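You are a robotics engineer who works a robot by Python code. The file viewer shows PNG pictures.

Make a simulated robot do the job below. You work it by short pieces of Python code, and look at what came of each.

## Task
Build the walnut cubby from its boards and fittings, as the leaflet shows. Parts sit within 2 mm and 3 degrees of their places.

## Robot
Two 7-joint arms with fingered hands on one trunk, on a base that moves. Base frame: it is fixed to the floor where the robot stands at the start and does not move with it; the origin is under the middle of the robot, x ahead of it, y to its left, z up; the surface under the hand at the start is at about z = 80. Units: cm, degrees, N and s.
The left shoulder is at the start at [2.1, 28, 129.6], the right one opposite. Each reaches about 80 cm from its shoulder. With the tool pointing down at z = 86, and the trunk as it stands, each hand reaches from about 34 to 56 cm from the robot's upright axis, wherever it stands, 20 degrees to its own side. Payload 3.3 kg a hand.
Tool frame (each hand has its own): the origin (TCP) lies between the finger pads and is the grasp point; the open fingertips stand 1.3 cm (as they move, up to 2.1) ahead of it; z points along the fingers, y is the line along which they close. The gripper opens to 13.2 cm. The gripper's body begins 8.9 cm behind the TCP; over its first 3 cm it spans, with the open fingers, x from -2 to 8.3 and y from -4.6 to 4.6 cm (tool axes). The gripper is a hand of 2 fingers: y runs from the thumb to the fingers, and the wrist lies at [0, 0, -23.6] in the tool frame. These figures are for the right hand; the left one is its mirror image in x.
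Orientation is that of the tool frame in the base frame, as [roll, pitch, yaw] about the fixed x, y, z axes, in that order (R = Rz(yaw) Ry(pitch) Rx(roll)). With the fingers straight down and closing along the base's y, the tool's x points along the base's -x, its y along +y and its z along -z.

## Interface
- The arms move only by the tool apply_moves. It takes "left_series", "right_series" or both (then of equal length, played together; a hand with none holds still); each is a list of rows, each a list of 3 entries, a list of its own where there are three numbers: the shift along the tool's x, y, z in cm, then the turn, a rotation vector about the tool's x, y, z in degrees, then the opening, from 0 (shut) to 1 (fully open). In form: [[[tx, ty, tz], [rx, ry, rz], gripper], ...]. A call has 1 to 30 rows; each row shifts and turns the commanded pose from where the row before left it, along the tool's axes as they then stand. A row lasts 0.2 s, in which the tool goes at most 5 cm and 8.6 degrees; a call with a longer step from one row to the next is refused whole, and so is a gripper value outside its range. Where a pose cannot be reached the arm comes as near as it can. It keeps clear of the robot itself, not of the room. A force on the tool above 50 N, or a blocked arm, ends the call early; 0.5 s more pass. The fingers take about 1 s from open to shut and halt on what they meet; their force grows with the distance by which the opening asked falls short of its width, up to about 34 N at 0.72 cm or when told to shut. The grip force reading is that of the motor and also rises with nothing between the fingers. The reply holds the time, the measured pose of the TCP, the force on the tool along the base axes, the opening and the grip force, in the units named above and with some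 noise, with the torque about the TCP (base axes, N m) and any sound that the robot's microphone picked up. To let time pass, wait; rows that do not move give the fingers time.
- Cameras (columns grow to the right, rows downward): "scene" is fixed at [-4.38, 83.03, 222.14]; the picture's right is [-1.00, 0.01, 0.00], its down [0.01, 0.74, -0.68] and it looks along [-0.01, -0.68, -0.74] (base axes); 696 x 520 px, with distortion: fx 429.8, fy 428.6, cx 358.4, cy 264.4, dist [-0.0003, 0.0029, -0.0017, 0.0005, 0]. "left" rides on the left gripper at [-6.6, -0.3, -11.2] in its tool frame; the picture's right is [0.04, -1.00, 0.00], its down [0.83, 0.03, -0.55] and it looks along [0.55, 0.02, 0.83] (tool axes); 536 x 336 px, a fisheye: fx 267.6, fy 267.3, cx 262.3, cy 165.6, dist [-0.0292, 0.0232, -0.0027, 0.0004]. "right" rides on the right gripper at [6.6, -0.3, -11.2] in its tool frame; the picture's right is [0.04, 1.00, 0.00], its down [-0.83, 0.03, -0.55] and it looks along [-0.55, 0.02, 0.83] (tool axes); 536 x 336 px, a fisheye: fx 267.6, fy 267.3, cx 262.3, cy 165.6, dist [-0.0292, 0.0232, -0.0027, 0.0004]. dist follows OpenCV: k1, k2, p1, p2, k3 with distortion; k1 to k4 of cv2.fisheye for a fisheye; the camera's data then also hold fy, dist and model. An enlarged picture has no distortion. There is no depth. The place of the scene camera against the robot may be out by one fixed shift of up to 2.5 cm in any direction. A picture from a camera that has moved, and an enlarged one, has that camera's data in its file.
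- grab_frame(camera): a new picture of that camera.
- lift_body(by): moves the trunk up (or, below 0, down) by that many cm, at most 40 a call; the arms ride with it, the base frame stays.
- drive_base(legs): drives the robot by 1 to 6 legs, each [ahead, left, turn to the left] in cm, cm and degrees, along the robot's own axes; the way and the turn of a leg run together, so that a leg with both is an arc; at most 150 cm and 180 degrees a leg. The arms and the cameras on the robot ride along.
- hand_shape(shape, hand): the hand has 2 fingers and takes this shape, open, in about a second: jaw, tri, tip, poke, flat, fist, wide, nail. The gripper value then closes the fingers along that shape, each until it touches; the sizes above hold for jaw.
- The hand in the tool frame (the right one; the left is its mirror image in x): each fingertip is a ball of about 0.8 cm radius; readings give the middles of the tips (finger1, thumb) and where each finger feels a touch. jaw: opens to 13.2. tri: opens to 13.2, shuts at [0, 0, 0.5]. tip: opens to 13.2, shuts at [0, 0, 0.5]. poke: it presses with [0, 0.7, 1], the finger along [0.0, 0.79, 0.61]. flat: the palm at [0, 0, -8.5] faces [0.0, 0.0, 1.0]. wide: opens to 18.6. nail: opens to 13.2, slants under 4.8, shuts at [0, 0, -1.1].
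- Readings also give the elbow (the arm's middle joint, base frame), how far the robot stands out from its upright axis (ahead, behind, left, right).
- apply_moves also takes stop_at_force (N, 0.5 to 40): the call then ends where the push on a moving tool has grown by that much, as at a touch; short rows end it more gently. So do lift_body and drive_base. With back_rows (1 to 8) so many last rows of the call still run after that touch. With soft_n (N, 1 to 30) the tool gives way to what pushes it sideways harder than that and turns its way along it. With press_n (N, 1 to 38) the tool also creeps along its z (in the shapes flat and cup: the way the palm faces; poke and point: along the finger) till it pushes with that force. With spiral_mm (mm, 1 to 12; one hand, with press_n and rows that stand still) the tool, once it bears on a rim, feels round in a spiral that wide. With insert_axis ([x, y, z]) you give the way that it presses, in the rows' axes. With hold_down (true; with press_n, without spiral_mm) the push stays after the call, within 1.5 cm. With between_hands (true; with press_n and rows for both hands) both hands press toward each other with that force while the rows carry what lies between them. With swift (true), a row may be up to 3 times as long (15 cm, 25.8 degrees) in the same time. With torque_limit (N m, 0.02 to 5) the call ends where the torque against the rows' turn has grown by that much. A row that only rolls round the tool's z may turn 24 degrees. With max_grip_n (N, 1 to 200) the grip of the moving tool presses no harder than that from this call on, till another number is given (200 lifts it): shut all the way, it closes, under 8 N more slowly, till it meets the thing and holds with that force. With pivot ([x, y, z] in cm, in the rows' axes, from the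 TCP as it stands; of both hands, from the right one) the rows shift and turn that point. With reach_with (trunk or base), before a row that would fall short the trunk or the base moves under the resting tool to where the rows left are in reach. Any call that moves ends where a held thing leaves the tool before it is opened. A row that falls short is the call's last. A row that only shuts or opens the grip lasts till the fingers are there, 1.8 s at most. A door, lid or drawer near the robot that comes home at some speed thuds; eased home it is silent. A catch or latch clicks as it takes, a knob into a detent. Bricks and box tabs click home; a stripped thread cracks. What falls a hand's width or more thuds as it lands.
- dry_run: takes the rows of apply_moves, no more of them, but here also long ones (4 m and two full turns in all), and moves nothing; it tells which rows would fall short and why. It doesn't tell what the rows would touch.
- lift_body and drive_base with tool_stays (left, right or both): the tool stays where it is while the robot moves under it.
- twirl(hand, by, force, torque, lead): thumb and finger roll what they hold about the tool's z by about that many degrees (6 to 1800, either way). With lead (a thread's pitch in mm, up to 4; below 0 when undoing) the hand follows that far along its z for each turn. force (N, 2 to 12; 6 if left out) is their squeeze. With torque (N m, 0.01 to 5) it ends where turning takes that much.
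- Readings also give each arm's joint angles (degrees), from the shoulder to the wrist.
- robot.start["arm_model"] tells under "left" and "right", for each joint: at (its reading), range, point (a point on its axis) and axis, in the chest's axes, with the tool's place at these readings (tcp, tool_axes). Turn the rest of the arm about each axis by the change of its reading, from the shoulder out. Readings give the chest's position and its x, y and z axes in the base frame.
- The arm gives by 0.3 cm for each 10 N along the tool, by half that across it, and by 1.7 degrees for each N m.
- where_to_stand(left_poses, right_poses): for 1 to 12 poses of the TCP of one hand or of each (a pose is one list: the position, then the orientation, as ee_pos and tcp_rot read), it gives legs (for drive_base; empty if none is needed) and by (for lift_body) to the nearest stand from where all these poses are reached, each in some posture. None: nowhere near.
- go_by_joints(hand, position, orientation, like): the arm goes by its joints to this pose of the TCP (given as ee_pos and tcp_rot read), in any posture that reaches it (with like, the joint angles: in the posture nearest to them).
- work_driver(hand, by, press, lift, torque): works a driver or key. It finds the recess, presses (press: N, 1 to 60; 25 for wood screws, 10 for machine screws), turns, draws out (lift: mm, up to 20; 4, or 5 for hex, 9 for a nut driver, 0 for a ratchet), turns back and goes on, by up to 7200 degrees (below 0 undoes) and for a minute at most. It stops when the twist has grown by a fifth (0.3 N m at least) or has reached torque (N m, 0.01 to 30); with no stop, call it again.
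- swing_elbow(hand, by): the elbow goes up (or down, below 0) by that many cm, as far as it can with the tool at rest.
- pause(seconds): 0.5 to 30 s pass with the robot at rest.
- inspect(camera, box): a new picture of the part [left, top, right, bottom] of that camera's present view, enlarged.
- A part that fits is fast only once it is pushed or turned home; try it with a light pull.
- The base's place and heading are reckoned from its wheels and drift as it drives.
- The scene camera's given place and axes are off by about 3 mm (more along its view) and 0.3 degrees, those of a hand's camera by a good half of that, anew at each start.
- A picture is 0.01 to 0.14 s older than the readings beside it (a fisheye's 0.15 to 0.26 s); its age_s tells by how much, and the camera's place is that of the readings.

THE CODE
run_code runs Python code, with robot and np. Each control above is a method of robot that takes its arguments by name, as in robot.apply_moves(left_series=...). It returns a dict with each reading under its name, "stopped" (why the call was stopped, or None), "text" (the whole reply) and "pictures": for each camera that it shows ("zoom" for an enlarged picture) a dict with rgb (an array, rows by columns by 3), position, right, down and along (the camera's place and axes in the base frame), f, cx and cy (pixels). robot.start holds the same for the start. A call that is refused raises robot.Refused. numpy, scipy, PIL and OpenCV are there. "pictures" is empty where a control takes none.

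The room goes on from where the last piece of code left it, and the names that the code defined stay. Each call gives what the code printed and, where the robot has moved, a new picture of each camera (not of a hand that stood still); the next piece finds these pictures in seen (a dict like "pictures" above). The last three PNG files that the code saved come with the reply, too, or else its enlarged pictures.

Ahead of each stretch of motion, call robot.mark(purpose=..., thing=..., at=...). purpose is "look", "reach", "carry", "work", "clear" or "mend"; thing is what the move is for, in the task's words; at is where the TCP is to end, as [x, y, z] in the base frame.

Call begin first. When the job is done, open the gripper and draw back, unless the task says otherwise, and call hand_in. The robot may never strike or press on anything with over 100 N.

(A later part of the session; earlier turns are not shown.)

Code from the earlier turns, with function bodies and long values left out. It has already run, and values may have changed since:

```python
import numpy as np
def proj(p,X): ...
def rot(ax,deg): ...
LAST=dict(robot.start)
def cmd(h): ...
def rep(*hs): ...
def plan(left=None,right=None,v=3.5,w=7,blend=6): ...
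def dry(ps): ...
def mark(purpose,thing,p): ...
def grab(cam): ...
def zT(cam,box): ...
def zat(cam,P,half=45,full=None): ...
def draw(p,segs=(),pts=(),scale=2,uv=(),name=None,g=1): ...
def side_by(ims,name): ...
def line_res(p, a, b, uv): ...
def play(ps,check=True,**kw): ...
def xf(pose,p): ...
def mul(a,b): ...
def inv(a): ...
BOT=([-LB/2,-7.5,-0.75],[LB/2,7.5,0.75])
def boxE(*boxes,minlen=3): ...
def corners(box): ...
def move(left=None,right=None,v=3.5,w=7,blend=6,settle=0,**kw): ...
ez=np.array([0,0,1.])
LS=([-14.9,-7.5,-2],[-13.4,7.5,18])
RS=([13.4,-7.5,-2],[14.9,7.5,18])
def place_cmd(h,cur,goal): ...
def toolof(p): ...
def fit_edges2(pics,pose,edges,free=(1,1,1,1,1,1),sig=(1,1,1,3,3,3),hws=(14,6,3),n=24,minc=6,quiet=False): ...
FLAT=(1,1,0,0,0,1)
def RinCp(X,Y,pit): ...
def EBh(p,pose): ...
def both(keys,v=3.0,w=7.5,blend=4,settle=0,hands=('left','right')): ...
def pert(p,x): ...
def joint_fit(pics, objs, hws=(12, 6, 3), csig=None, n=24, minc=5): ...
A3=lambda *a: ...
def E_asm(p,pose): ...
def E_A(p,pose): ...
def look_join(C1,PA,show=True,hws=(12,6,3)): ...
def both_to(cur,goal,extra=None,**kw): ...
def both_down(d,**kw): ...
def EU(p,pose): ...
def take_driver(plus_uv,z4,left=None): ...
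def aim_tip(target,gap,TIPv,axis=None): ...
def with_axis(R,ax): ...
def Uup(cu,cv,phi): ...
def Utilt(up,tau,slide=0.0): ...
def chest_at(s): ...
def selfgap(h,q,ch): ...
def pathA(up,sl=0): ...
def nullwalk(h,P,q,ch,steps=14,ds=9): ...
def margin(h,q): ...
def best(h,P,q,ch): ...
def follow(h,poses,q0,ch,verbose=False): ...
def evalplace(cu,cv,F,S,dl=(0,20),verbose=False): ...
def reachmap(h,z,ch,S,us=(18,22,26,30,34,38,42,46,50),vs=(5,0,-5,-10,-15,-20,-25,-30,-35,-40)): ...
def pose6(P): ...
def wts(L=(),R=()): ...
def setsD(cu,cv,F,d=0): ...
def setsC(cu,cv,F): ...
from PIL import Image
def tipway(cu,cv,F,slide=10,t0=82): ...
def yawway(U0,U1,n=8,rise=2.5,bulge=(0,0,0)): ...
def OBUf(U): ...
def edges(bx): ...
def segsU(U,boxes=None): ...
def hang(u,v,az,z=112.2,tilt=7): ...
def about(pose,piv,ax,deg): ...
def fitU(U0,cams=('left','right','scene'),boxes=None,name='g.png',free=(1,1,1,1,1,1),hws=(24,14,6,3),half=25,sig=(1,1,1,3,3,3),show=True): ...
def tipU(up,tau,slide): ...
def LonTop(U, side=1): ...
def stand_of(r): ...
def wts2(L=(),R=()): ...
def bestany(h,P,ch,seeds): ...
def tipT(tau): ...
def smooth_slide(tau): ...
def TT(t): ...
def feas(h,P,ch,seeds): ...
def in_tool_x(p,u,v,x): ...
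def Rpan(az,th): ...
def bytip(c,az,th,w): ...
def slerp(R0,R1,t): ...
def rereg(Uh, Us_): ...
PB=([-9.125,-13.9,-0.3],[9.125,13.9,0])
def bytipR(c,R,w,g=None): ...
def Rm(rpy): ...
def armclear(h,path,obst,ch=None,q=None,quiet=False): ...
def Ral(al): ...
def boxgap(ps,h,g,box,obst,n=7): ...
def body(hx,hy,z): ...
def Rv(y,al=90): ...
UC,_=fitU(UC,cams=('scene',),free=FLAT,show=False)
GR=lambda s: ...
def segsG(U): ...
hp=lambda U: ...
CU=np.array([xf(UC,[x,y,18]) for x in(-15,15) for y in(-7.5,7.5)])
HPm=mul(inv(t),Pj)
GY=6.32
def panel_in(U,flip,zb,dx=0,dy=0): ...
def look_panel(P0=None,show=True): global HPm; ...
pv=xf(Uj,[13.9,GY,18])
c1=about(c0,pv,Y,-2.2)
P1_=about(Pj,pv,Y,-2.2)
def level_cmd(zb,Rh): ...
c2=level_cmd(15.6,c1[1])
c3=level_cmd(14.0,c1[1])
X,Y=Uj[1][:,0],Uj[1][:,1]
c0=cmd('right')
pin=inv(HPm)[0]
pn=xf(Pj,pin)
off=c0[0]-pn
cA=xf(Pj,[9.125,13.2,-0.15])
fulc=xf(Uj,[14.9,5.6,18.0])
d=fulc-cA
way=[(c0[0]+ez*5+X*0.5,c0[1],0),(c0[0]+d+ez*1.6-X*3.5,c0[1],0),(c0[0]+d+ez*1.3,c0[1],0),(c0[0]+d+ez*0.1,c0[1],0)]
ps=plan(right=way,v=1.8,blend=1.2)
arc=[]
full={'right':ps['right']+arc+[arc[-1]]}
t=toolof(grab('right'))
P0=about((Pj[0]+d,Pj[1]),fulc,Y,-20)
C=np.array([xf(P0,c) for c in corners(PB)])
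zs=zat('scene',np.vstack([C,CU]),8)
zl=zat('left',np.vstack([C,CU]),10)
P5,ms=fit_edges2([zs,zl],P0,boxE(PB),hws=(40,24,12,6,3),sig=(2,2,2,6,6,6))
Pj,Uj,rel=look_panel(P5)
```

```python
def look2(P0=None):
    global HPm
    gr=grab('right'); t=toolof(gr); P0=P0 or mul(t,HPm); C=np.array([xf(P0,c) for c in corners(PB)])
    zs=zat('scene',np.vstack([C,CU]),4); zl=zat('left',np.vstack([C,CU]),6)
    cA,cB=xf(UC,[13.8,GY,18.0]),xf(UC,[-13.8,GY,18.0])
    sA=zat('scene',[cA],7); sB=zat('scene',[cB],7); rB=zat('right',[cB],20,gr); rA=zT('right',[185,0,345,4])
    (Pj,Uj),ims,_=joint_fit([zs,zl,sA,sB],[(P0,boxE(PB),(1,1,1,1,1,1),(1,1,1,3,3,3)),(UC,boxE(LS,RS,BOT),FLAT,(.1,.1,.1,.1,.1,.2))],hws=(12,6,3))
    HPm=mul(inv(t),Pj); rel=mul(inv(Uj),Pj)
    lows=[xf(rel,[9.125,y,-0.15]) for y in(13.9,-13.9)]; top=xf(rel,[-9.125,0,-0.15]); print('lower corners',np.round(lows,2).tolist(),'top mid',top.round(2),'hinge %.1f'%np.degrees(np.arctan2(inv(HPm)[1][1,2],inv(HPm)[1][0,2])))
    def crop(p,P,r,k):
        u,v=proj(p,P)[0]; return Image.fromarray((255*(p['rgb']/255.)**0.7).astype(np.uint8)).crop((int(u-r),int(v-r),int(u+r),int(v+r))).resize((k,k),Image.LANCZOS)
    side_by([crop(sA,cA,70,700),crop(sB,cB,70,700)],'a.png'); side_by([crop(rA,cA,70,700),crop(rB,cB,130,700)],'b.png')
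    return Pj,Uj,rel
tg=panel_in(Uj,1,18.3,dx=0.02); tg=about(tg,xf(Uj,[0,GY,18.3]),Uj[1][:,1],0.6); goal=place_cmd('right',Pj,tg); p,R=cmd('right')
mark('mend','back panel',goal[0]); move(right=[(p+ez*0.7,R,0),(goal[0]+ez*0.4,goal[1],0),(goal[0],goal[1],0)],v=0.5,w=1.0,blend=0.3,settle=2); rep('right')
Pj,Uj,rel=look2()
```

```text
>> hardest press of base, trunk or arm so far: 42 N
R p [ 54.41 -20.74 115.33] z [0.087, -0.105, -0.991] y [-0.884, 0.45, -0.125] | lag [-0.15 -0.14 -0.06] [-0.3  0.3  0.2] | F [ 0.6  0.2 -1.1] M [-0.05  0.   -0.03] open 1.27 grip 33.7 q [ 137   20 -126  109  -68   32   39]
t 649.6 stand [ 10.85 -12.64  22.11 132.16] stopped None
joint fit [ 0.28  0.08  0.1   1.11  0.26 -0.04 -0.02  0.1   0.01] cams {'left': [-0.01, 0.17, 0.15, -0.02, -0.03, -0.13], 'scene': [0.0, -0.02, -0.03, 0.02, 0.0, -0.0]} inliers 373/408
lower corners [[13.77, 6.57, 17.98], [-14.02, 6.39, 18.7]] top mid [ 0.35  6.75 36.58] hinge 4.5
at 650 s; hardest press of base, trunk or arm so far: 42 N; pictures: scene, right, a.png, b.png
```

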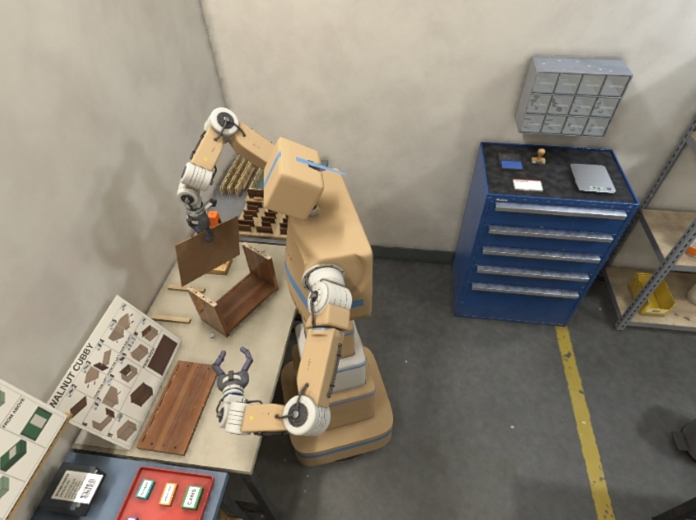

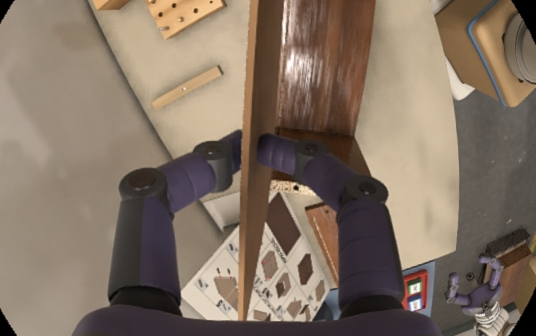

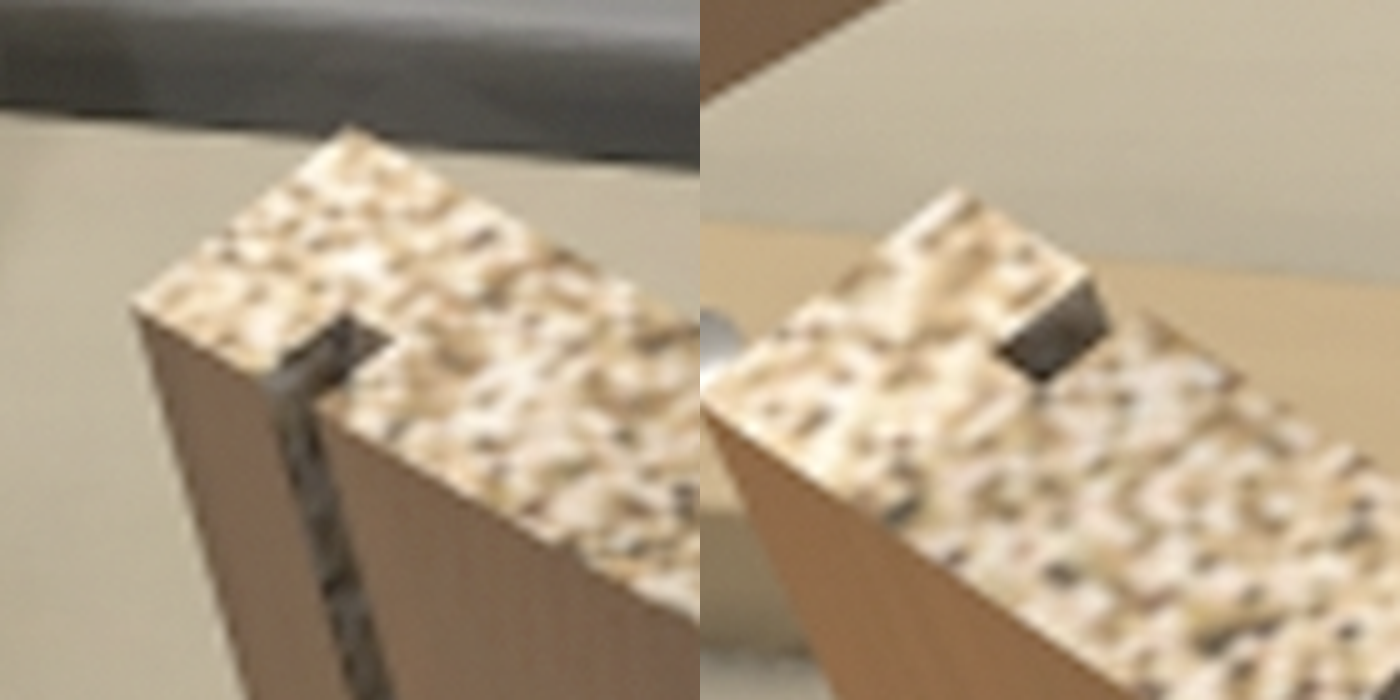

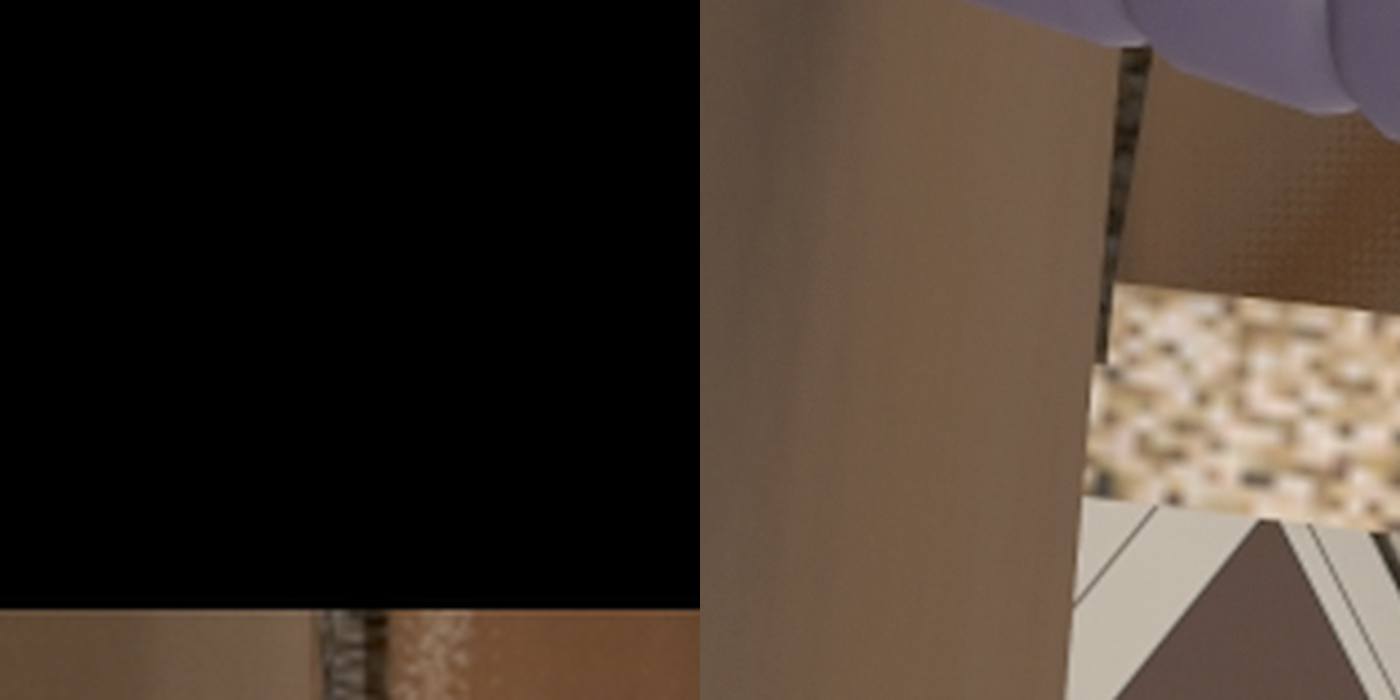

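```python
def find_panel(angs=range(-4,30,4)):
    t=toolof(grab('right')); C=np.array([xf(mul(t,HPm),c) for c in corners(PB)]); zs=zat('scene',np.vstack([C,CU]),16); zl=zat('left',np.vstack([C,CU]),22); best_=None
    base=mul(t,HPm)
    for a in angs:
        P0=about(base,t[0],UC[1][:,1],a+1e-6); P_,ms=fit_edges2([zs,zl],P0,boxE(PB),hws=(16,8,4),sig=(1,1,1,3,3,3),quiet=True)
        n=sum(int((np.abs(line_res(p,xf(P_,a_),xf(P_,b_),uv))<1.2).sum()) for p,a_,b_,uv in ms)
        if best_ is None or n>best_[0]: best_=(n,a,P_)
    print('best',best_[:2]); return best_[2]
P5=find_panel(); Pj,Uj,rel=look_panel(P5); print('tool in panel',inv(HPm),LAST['right_fingertips'],LAST.get('right_touch'))
```

```text
best (175, 4)
joint fit [-0.27  0.15  0.12  0.67  1.27 -0.55 -0.05  0.12  0.03] cams {'left': [0.07, 0.11, 0.13, -0.02, -0.07, -0.24], 'scene': [-0.0, -0.02, -0.03, 0.02, 0.01, -0.0]} inliers 538/631
lower corners [[9.95, 6.2, 14.82], [-16.96, 6.14, 21.79]] top mid [ 1.06  6.58 35.97] hinge 17.6
tool in panel (array([-6.05, -1.55,  0.25]), array([[-0.3 ,  0.14,  0.94],
       [ 0.95,  0.05,  0.3 ],
       [-0.01,  0.99, -0.15]])) [[-0.07, 0.3, 0.03], [0.05, -0.89, 0.23]] [[0.04, -0.06, 0.11], [0.03, -0.35, 0.11]]
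at 650 s; hardest press of base, trunk or arm so far: 42 N; pictures: a.png, b.png, c.png
```

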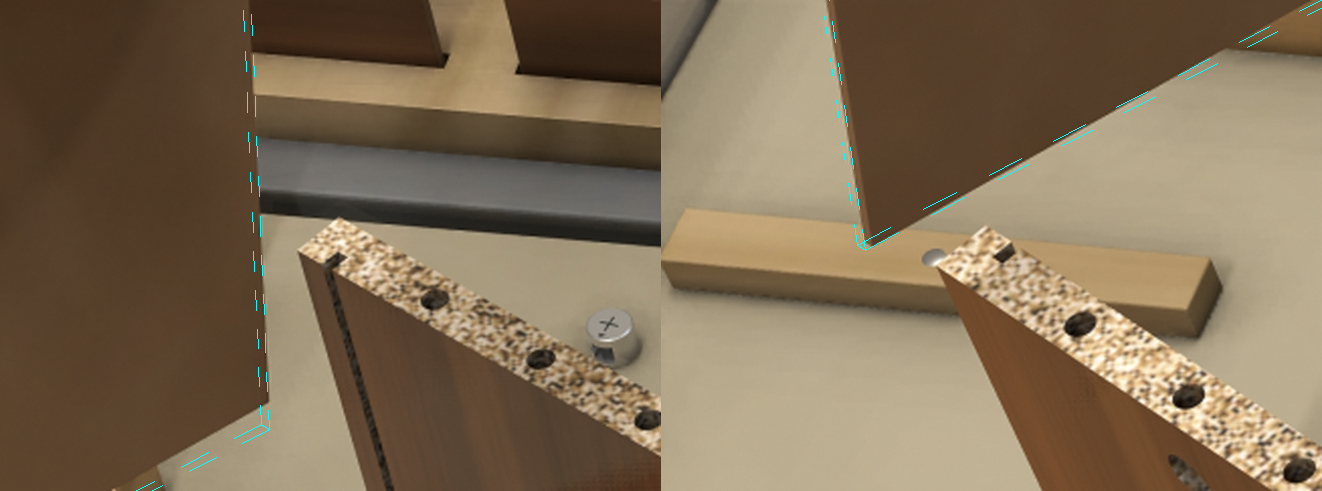

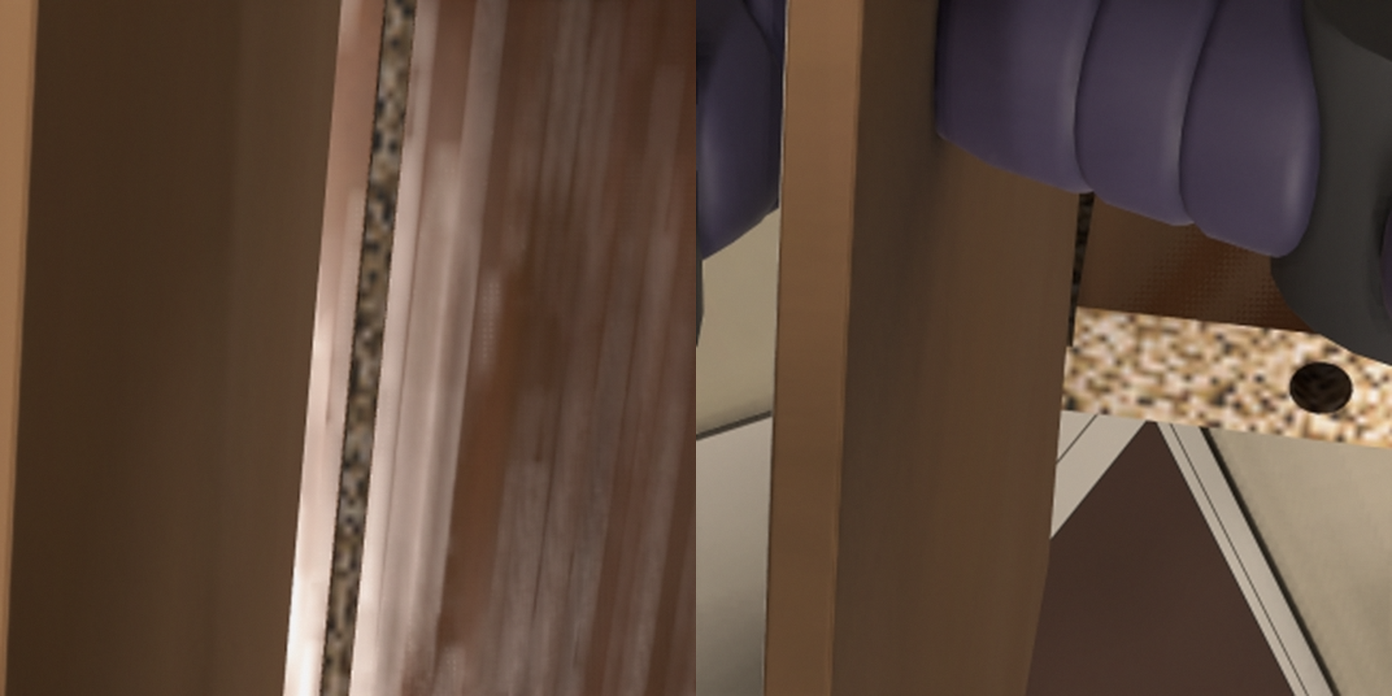

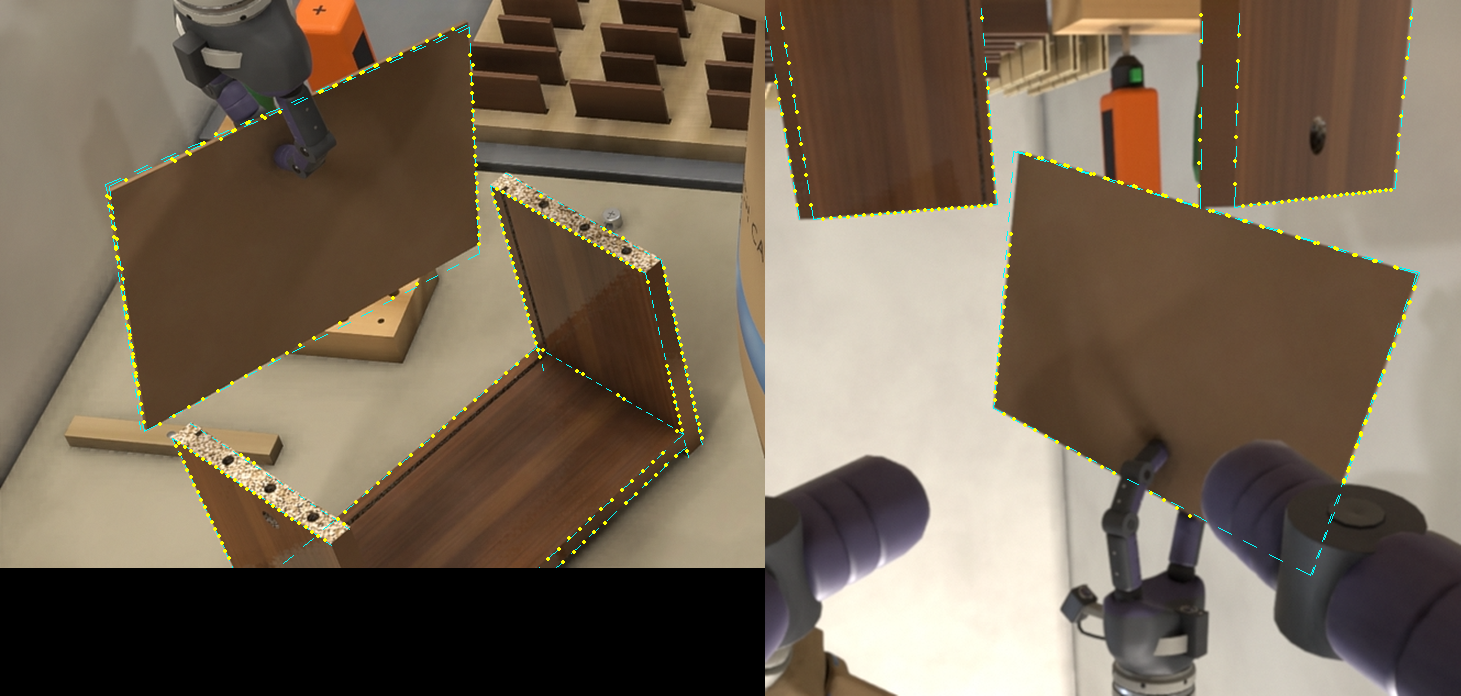

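```python
def pinch_now():
    t=toolof(grab('right')); return xf(t,[0,-0.3,0.1])
X,Y=Uj[1][:,0],Uj[1][:,1]; c0=cmd('right'); pn=pinch_now(); print('pinch',xf(inv(Uj),pn),'model',xf(inv(Uj),xf(Pj,[-6.05,-1.55,-0.15])))
pn=xf(Pj,[-6.05,-1.55,-0.15]); off=c0[0]-pn
R1=rot(X,0.8)@rot(Y,-21.5)@c0[1]
w1=(xf(Uj,[-2.2,6.45,33.5])+off,slerp(c0[1],R1,0.6),0); w2=(xf(Uj,[-2.0,6.32,32.85])+off,R1,0)
ps=plan(right=[w1,w2],v=0.3,w=1.6,blend=0.2); ps['right']+=[ps['right'][-1]]*4; dry(ps)
mark('mend','back panel',w2[0]); play(ps); rep('right')
P0=about(panel_in(Uj,1,17.7,dx=-0.75),xf(Uj,[-0.75,GY,17.7]),Y,1.2)
Pj,Uj,rel=look2(P0); Pj,Uj,rel=look2(Pj)
```

```text
pinch [-1.21  6.42 33.33] model [-1.21  6.51 33.38]
dry(20): every row is in reach
right fingertips at the last pose, as now bent (base frame): [[52.0, -26.8, 114.8], [53.0, -27.6, 114.8]]
>> hardest press of base, trunk or arm so far: 42 N
R p [ 54.86 -19.69 114.96] z [-0.07, -0.424, -0.903] y [-0.903, 0.413, -0.124] | lag [0.08 0.12 0.1 ] [-0.1  0.1  0. ] | F [-0.7 -0.3  0.2] M [ 0.1  -0.03  0.02] open 1.27 grip 33.9 q [ 131   -8 -145   80  -74   57   19]
t 653.7 stand [ 10.85 -12.64  22.11 132.11] stopped None
joint fit [ 0.14  0.17  0.06 -0.36 -0.46  0.31 -0.02  0.09  0.05] cams {'left': [-0.01, 0.15, 0.06, -0.1, -0.08, -0.16], 'scene': [0.0, -0.02, -0.03, 0.01, 0.01, -0.0]} inliers 591/660
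lower corners [[12.94, 6.5, 17.49], [-14.86, 6.35, 18.03]] top mid [-0.61  6.24 36.01] hinge 25.3
joint fit [ 0.    0.   -0.    0.   -0.    0.   -0.02  0.09  0.06] cams {'left': [-0.0, 0.15, 0.06, -0.09, -0.08, -0.16], 'scene': [0.0, -0.02, -0.03, 0.01, 0.01, -0.0]} inliers 594/661
lower corners [[12.94, 6.5, 17.49], [-14.86, 6.35, 18.03]] top mid [-0.61  6.24 36.01] hinge 25.3
at 654 s; hardest press of base, trunk or arm so far: 42 N; pictures: scene, right, a.png, b.png
```

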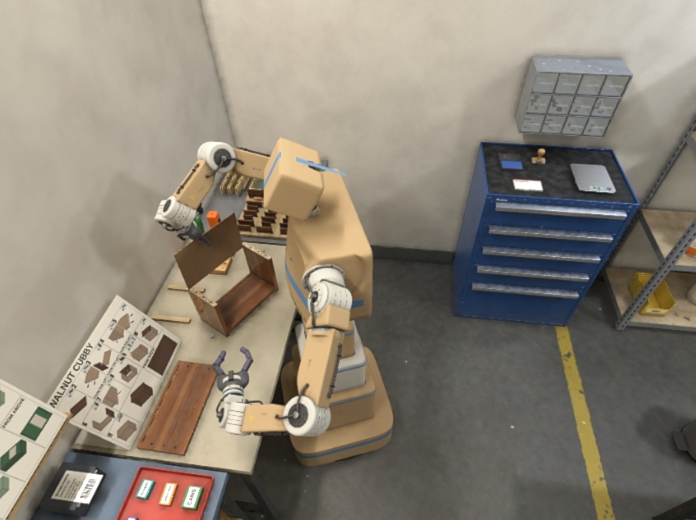

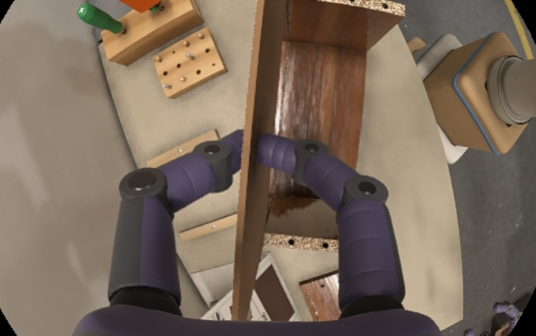

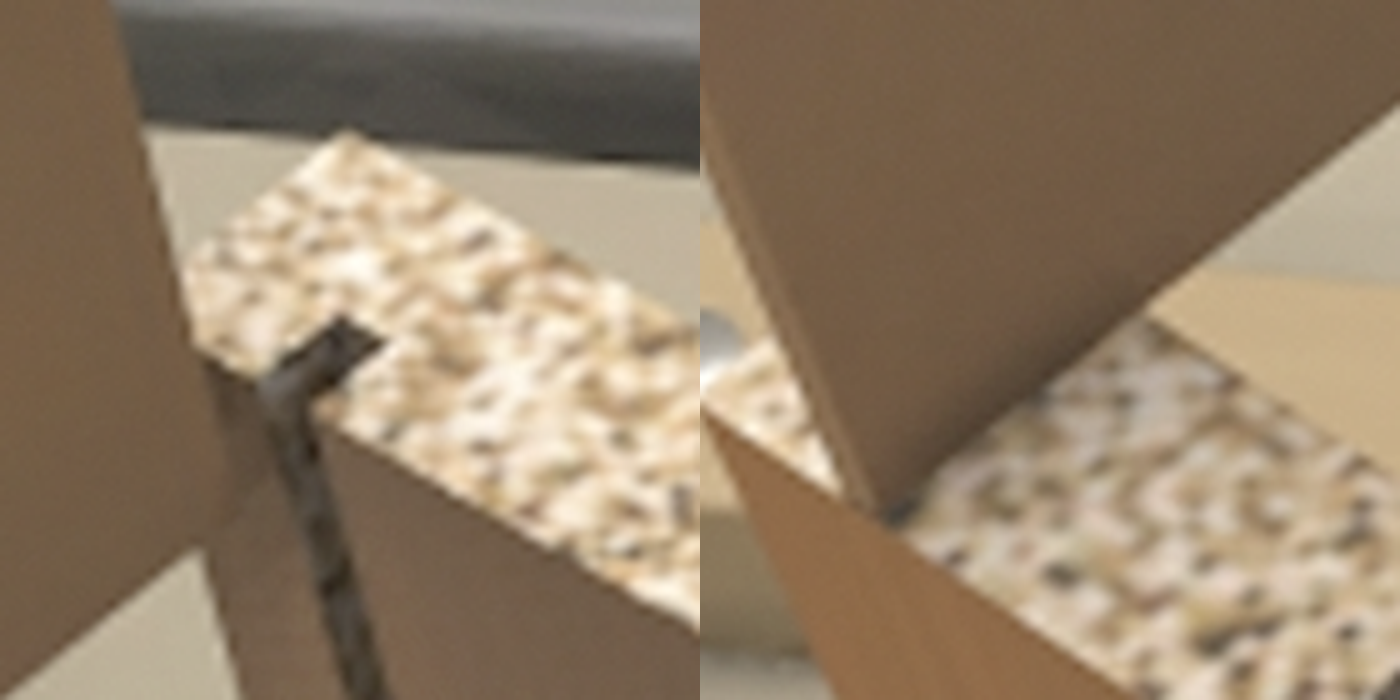

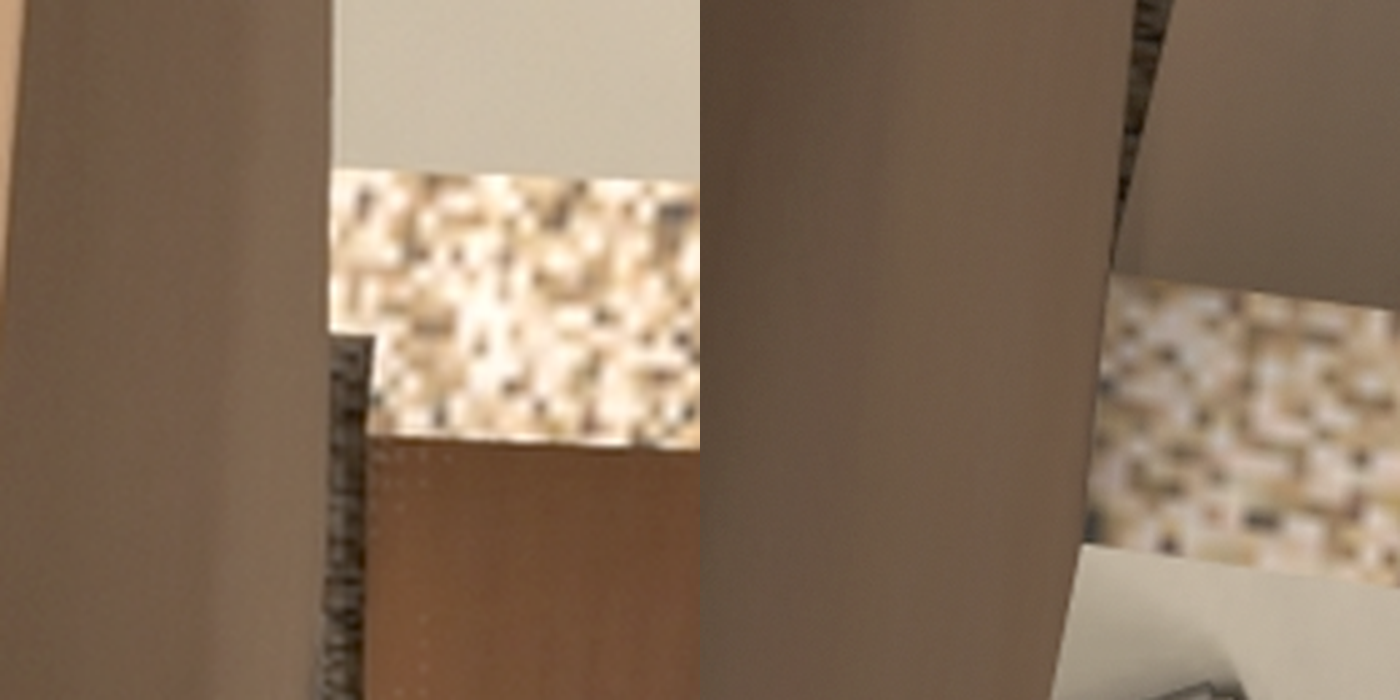

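```python
def nudge(dA=0,dB=0,dx=0,dz=0,n=4,settle=3,**kw):
    X,Y=UC[1][:,0],UC[1][:,1]; c0=cmd('right'); cen=xf(UC,[0,GY,18]); yaw=np.degrees((dA-dB)/27.8)
    c1=about(c0,cen,ez,yaw+1e-9); c1=(c1[0]+Y*(dA+dB)/2+X*dx+ez*dz,c1[1])
    rows=[(c0[0]+(c1[0]-c0[0])*k/n,slerp(c0[1],c1[1],k/n),0) for k in range(1,n+1)]
    return play({'right':rows+[rows[-1]]*settle},check=False,**kw)
nudge(dA=-0.2,dB=0.04,dx=0.3); Pj,Uj,rel=look2()
```

```text
>> hardest press of base, trunk or arm so far: 42 N
joint fit [ 0.    0.02 -0.    0.01 -0.14  0.06 -0.03  0.08  0.08] cams {'left': [-0.0, 0.12, 0.05, -0.09, -0.12, -0.17], 'scene': [0.0, -0.01, -0.02, 0.01, 0.01, -0.0]} inliers 590/660
lower corners [[13.24, 6.2, 17.5], [-14.56, 6.32, 18.04]] top mid [-0.31  6.17 36.01] hinge 25.4
at 656 s; hardest press of base, trunk or arm so far: 42 N; pictures: scene, a.png, b.png
```

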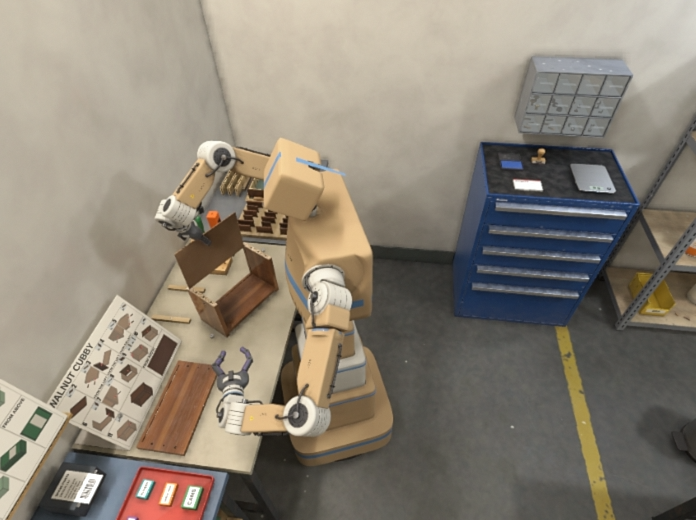

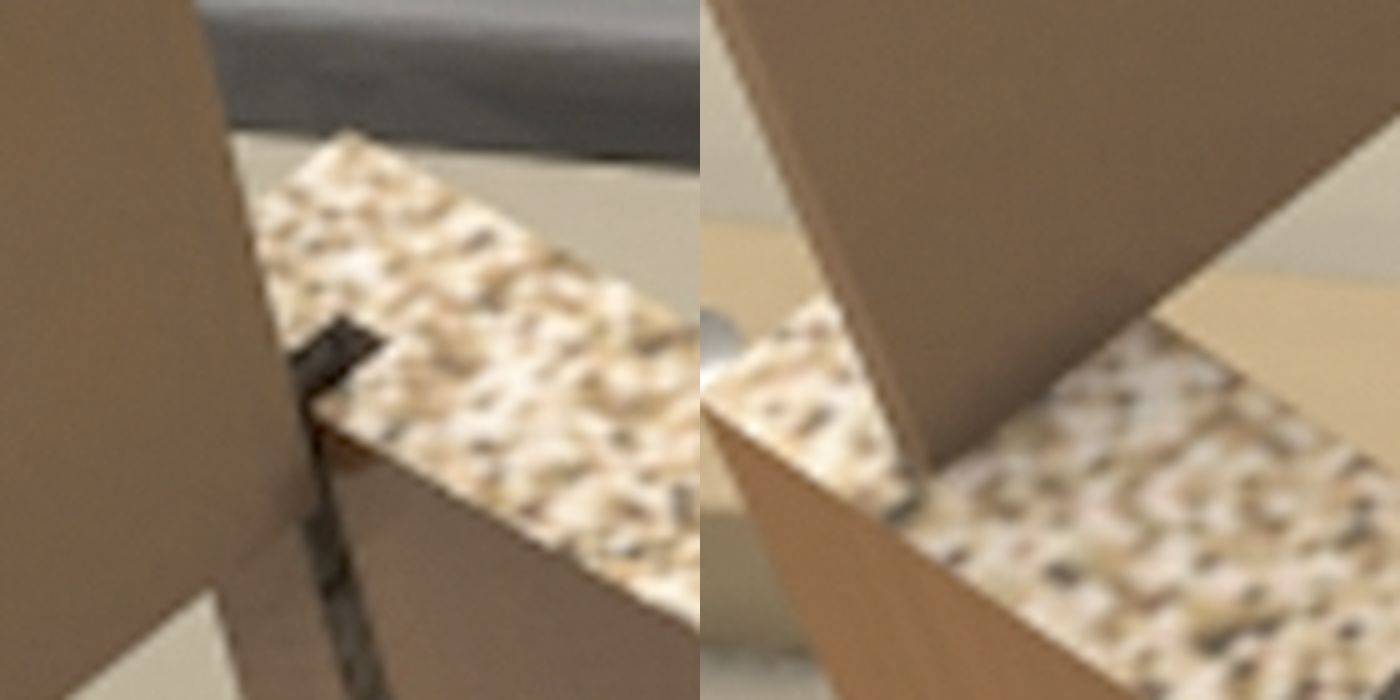

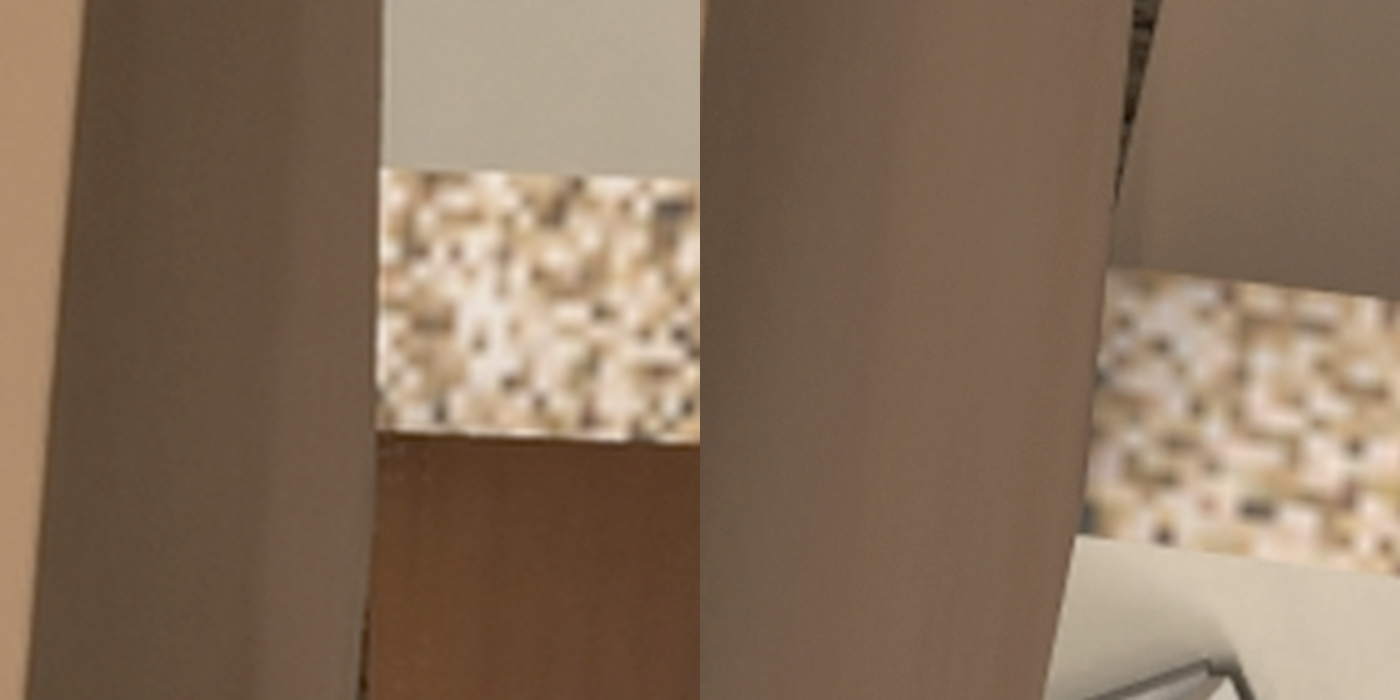

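```python
nudge(dA=0.105,dB=0.105,dx=0.08,n=2,settle=1); nudge(dx=0.45,n=4); Pj,Uj,rel=look2()
```

```text
>> hardest press of base, trunk or arm so far: 42 N
>> hardest press of base, trunk or arm so far: 42 N
joint fit [ 0.02 -0.01 -0.02 -0.31  0.22 -0.04 -0.03  0.07  0.05] cams {'left': [-0.01, 0.15, 0.06, -0.08, -0.1, -0.15], 'scene': [0.0, -0.02, -0.03, 0.01, 0.01, -0.0]} inliers 583/647
lower corners [[13.95, 6.32, 17.64], [-13.85, 6.37, 17.94]] top mid [ 0.24  6.28 36.04] hinge 25.0
at 658 s; hardest press of base, trunk or arm so far: 42 N; pictures: scene, right, a.png, b.png
```

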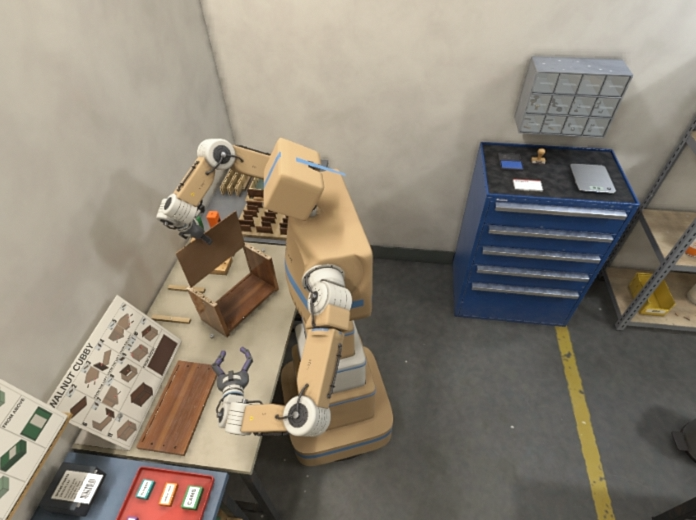

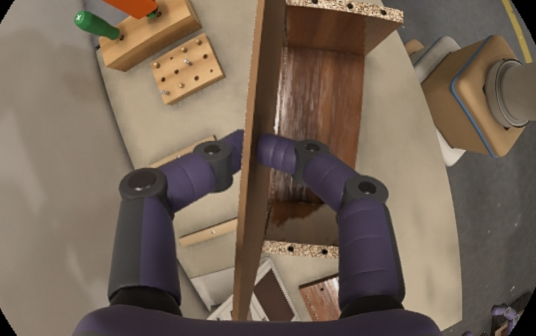

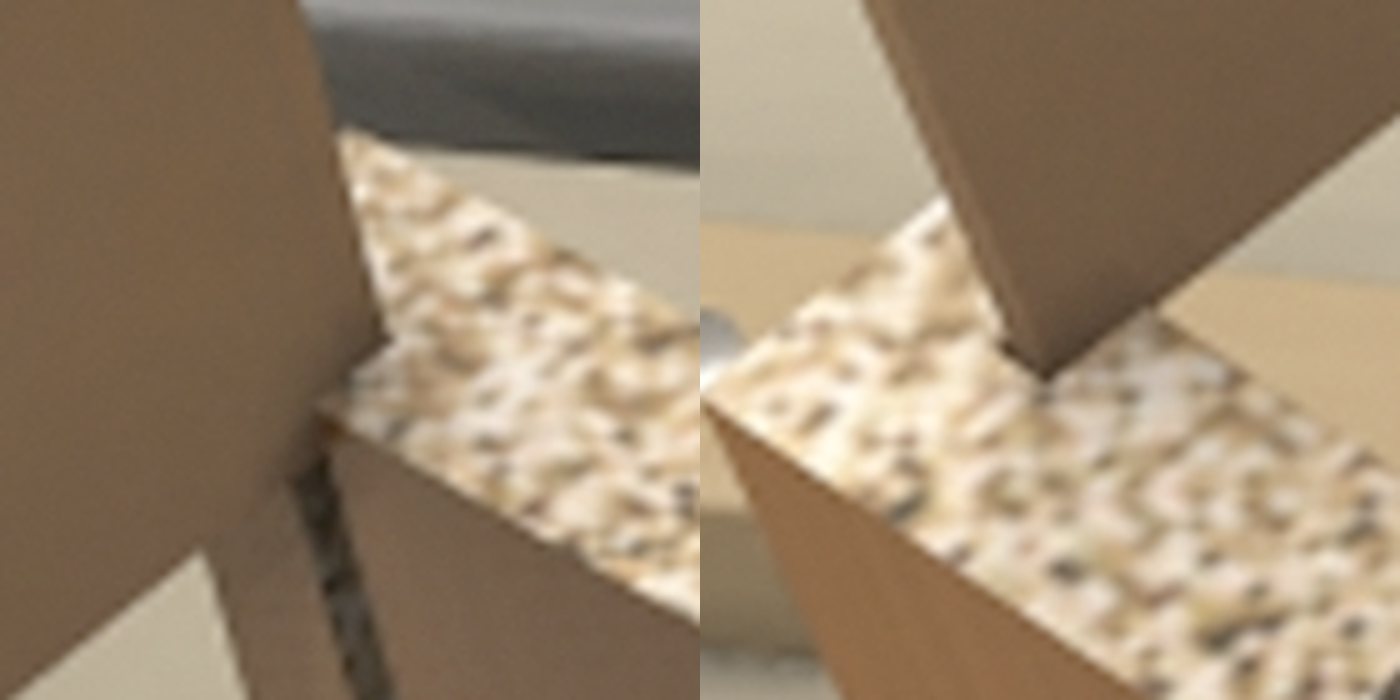

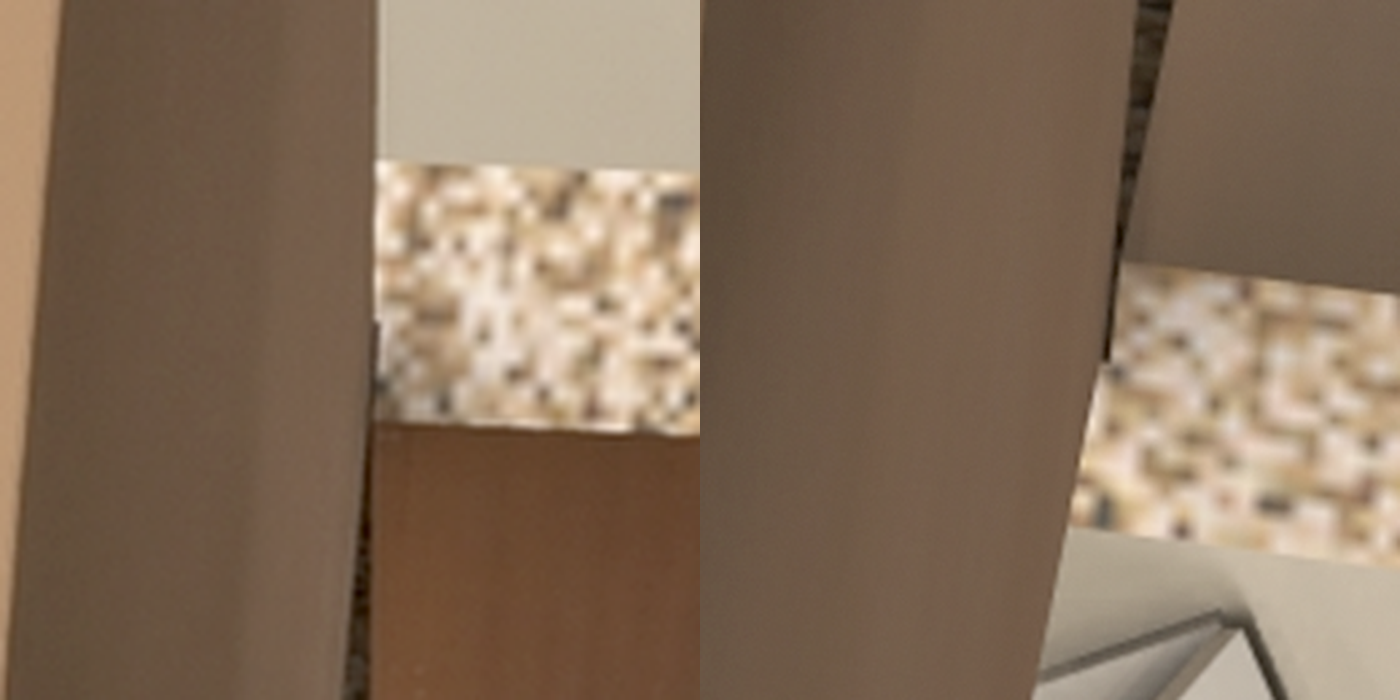

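```python
mark('work','back panel',cmd('right')[0]-ez*17.6)
nudge(dz=-0.6,n=5,settle=2); Pj,Uj,rel=look2()
```

```text
>> hardest press of base, trunk or arm so far: 42 N
joint fit [-0.04  0.06 -0.02 -0.35  0.28 -0.05 -0.05  0.02  0.03] cams {'left': [-0.01, 0.16, 0.06, -0.09, -0.1, -0.14], 'scene': [0.01, -0.01, -0.03, 0.01, 0.01, 0.0]} inliers 590/656
lower corners [[13.95, 6.27, 17.12], [-13.85, 6.35, 17.19]] top mid [ 0.1   6.23 35.41] hinge 24.6
at 660 s; hardest press of base, trunk or arm so far: 42 N; pictures: scene, right, a.png, b.png
```

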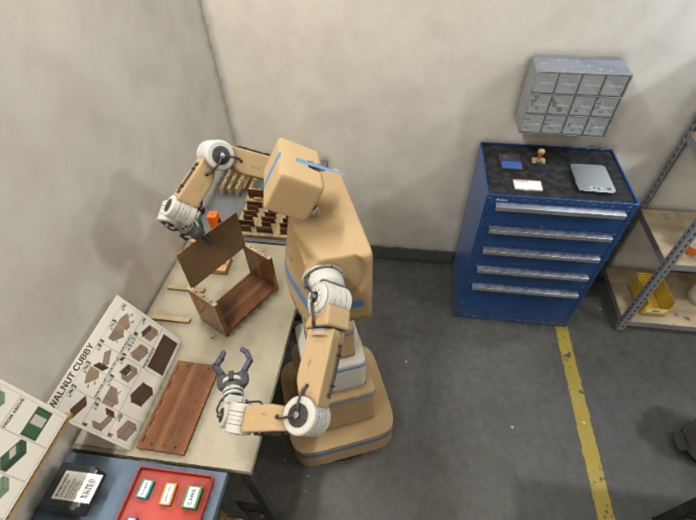

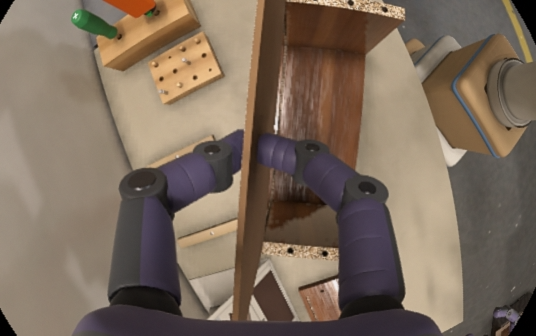

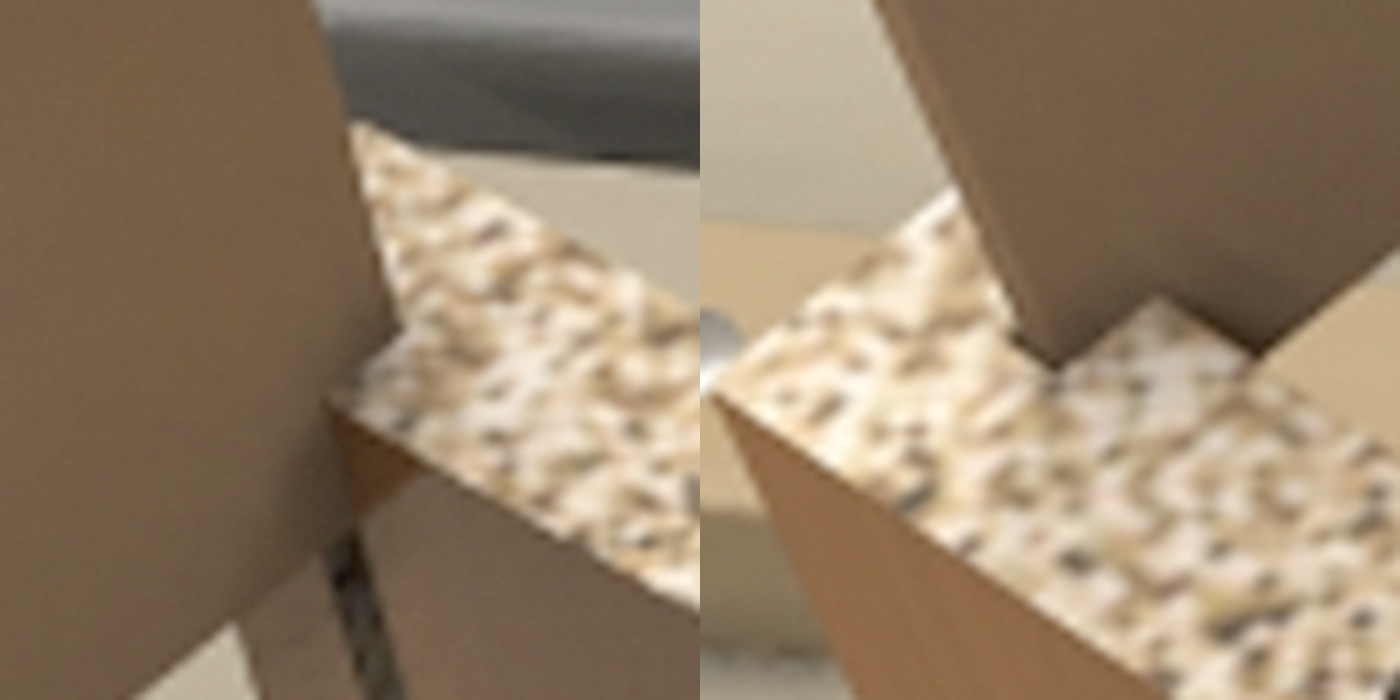

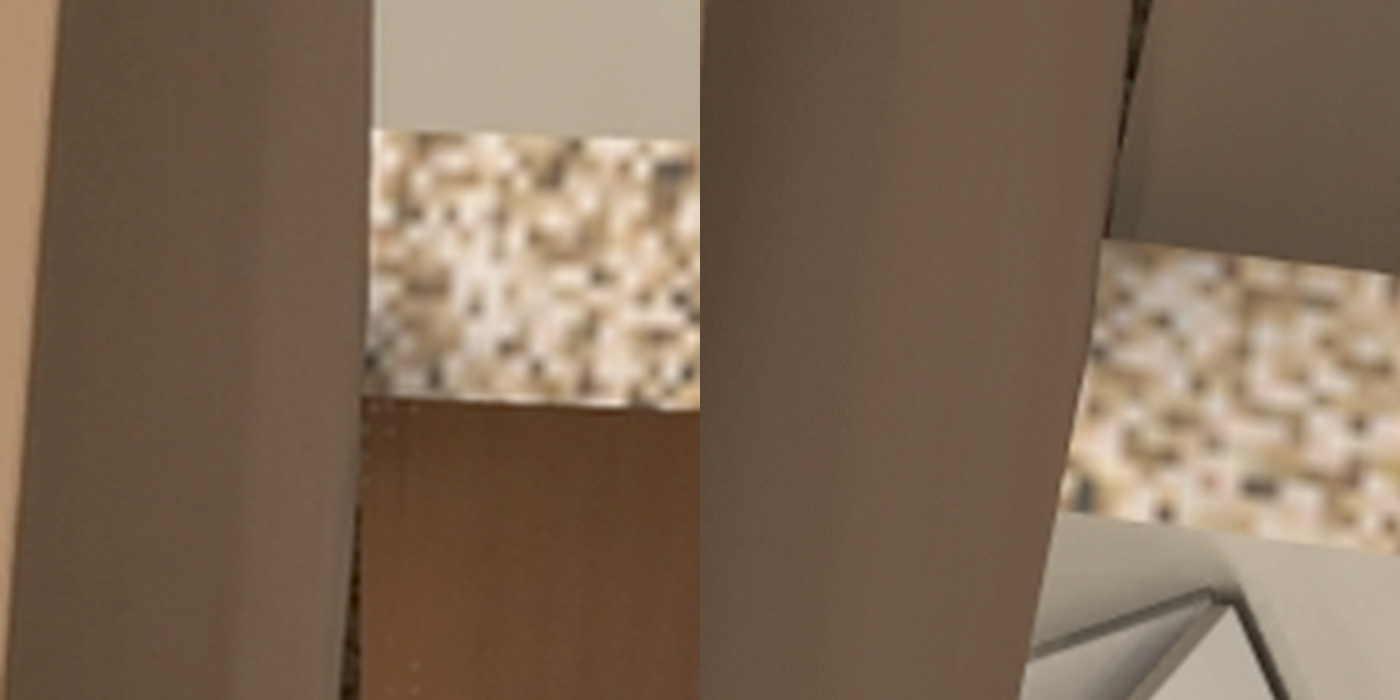

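```python
rep('right'); p,R=cmd('right'); X,Y=UC[1][:,0],UC[1][:,1]
q=p-X*0.05+Y*0.06
r=move(right=[(q-ez*1.5,R,0),(q-ez*15.9,R,0)],v=0.8,blend=0.3,stop_at_force=6); rep('right')
t=toolof(grab('right')); Pn=mul(t,HPm); print([xf(mul(inv(Uj),Pn),[9.125,y,-0.15]).round(2) for y in(13.9,-13.9)])
zs=zat('scene',np.vstack([CU,CU-ez*20]),4); draw(zs,segs=segsU(UC),scale=1.5,name='a.png',g=0.7)
```

```text
R p [ 54.42 -20.63 114.26] z [-0.079, -0.424, -0.902] y [-0.901, 0.418, -0.117] | lag [-0.01 -0.07 -0.  ] [-0.1  0.5  0.2] | F [ 0.3  1.  -0.8] M [ 0.04 -0.01  0.01] open 1.27 grip 33.8 q [ 130   -6 -143   83  -73   55   21]
t 659.5 stand [ 10.85 -12.64  22.11 132.1 ] stopped None
>> hardest press of base, trunk or arm so far: 42 N
R p [ 54.29 -20.61  98.24] z [-0.078, -0.426, -0.901] y [-0.9, 0.418, -0.12] | lag [-0.21 -0.06 -0.12] [-0.3  0.4  0.1] | F [ 0.8 -0.3 -1.6] M [-0.01 -0.01  0.  ] open 1.27 grip 33.9 q [ 105   -3 -139   78  -71   33   30]
t 666.6 stand [ 10.85 -12.64  22.11 132.25] stopped None
[array([14.09,  6.12,  1.08]), array([-13.71,   6.27,   1.14])]
at 667 s; hardest press of base, trunk or arm so far: 42 N; pictures: scene, right, a.png
```

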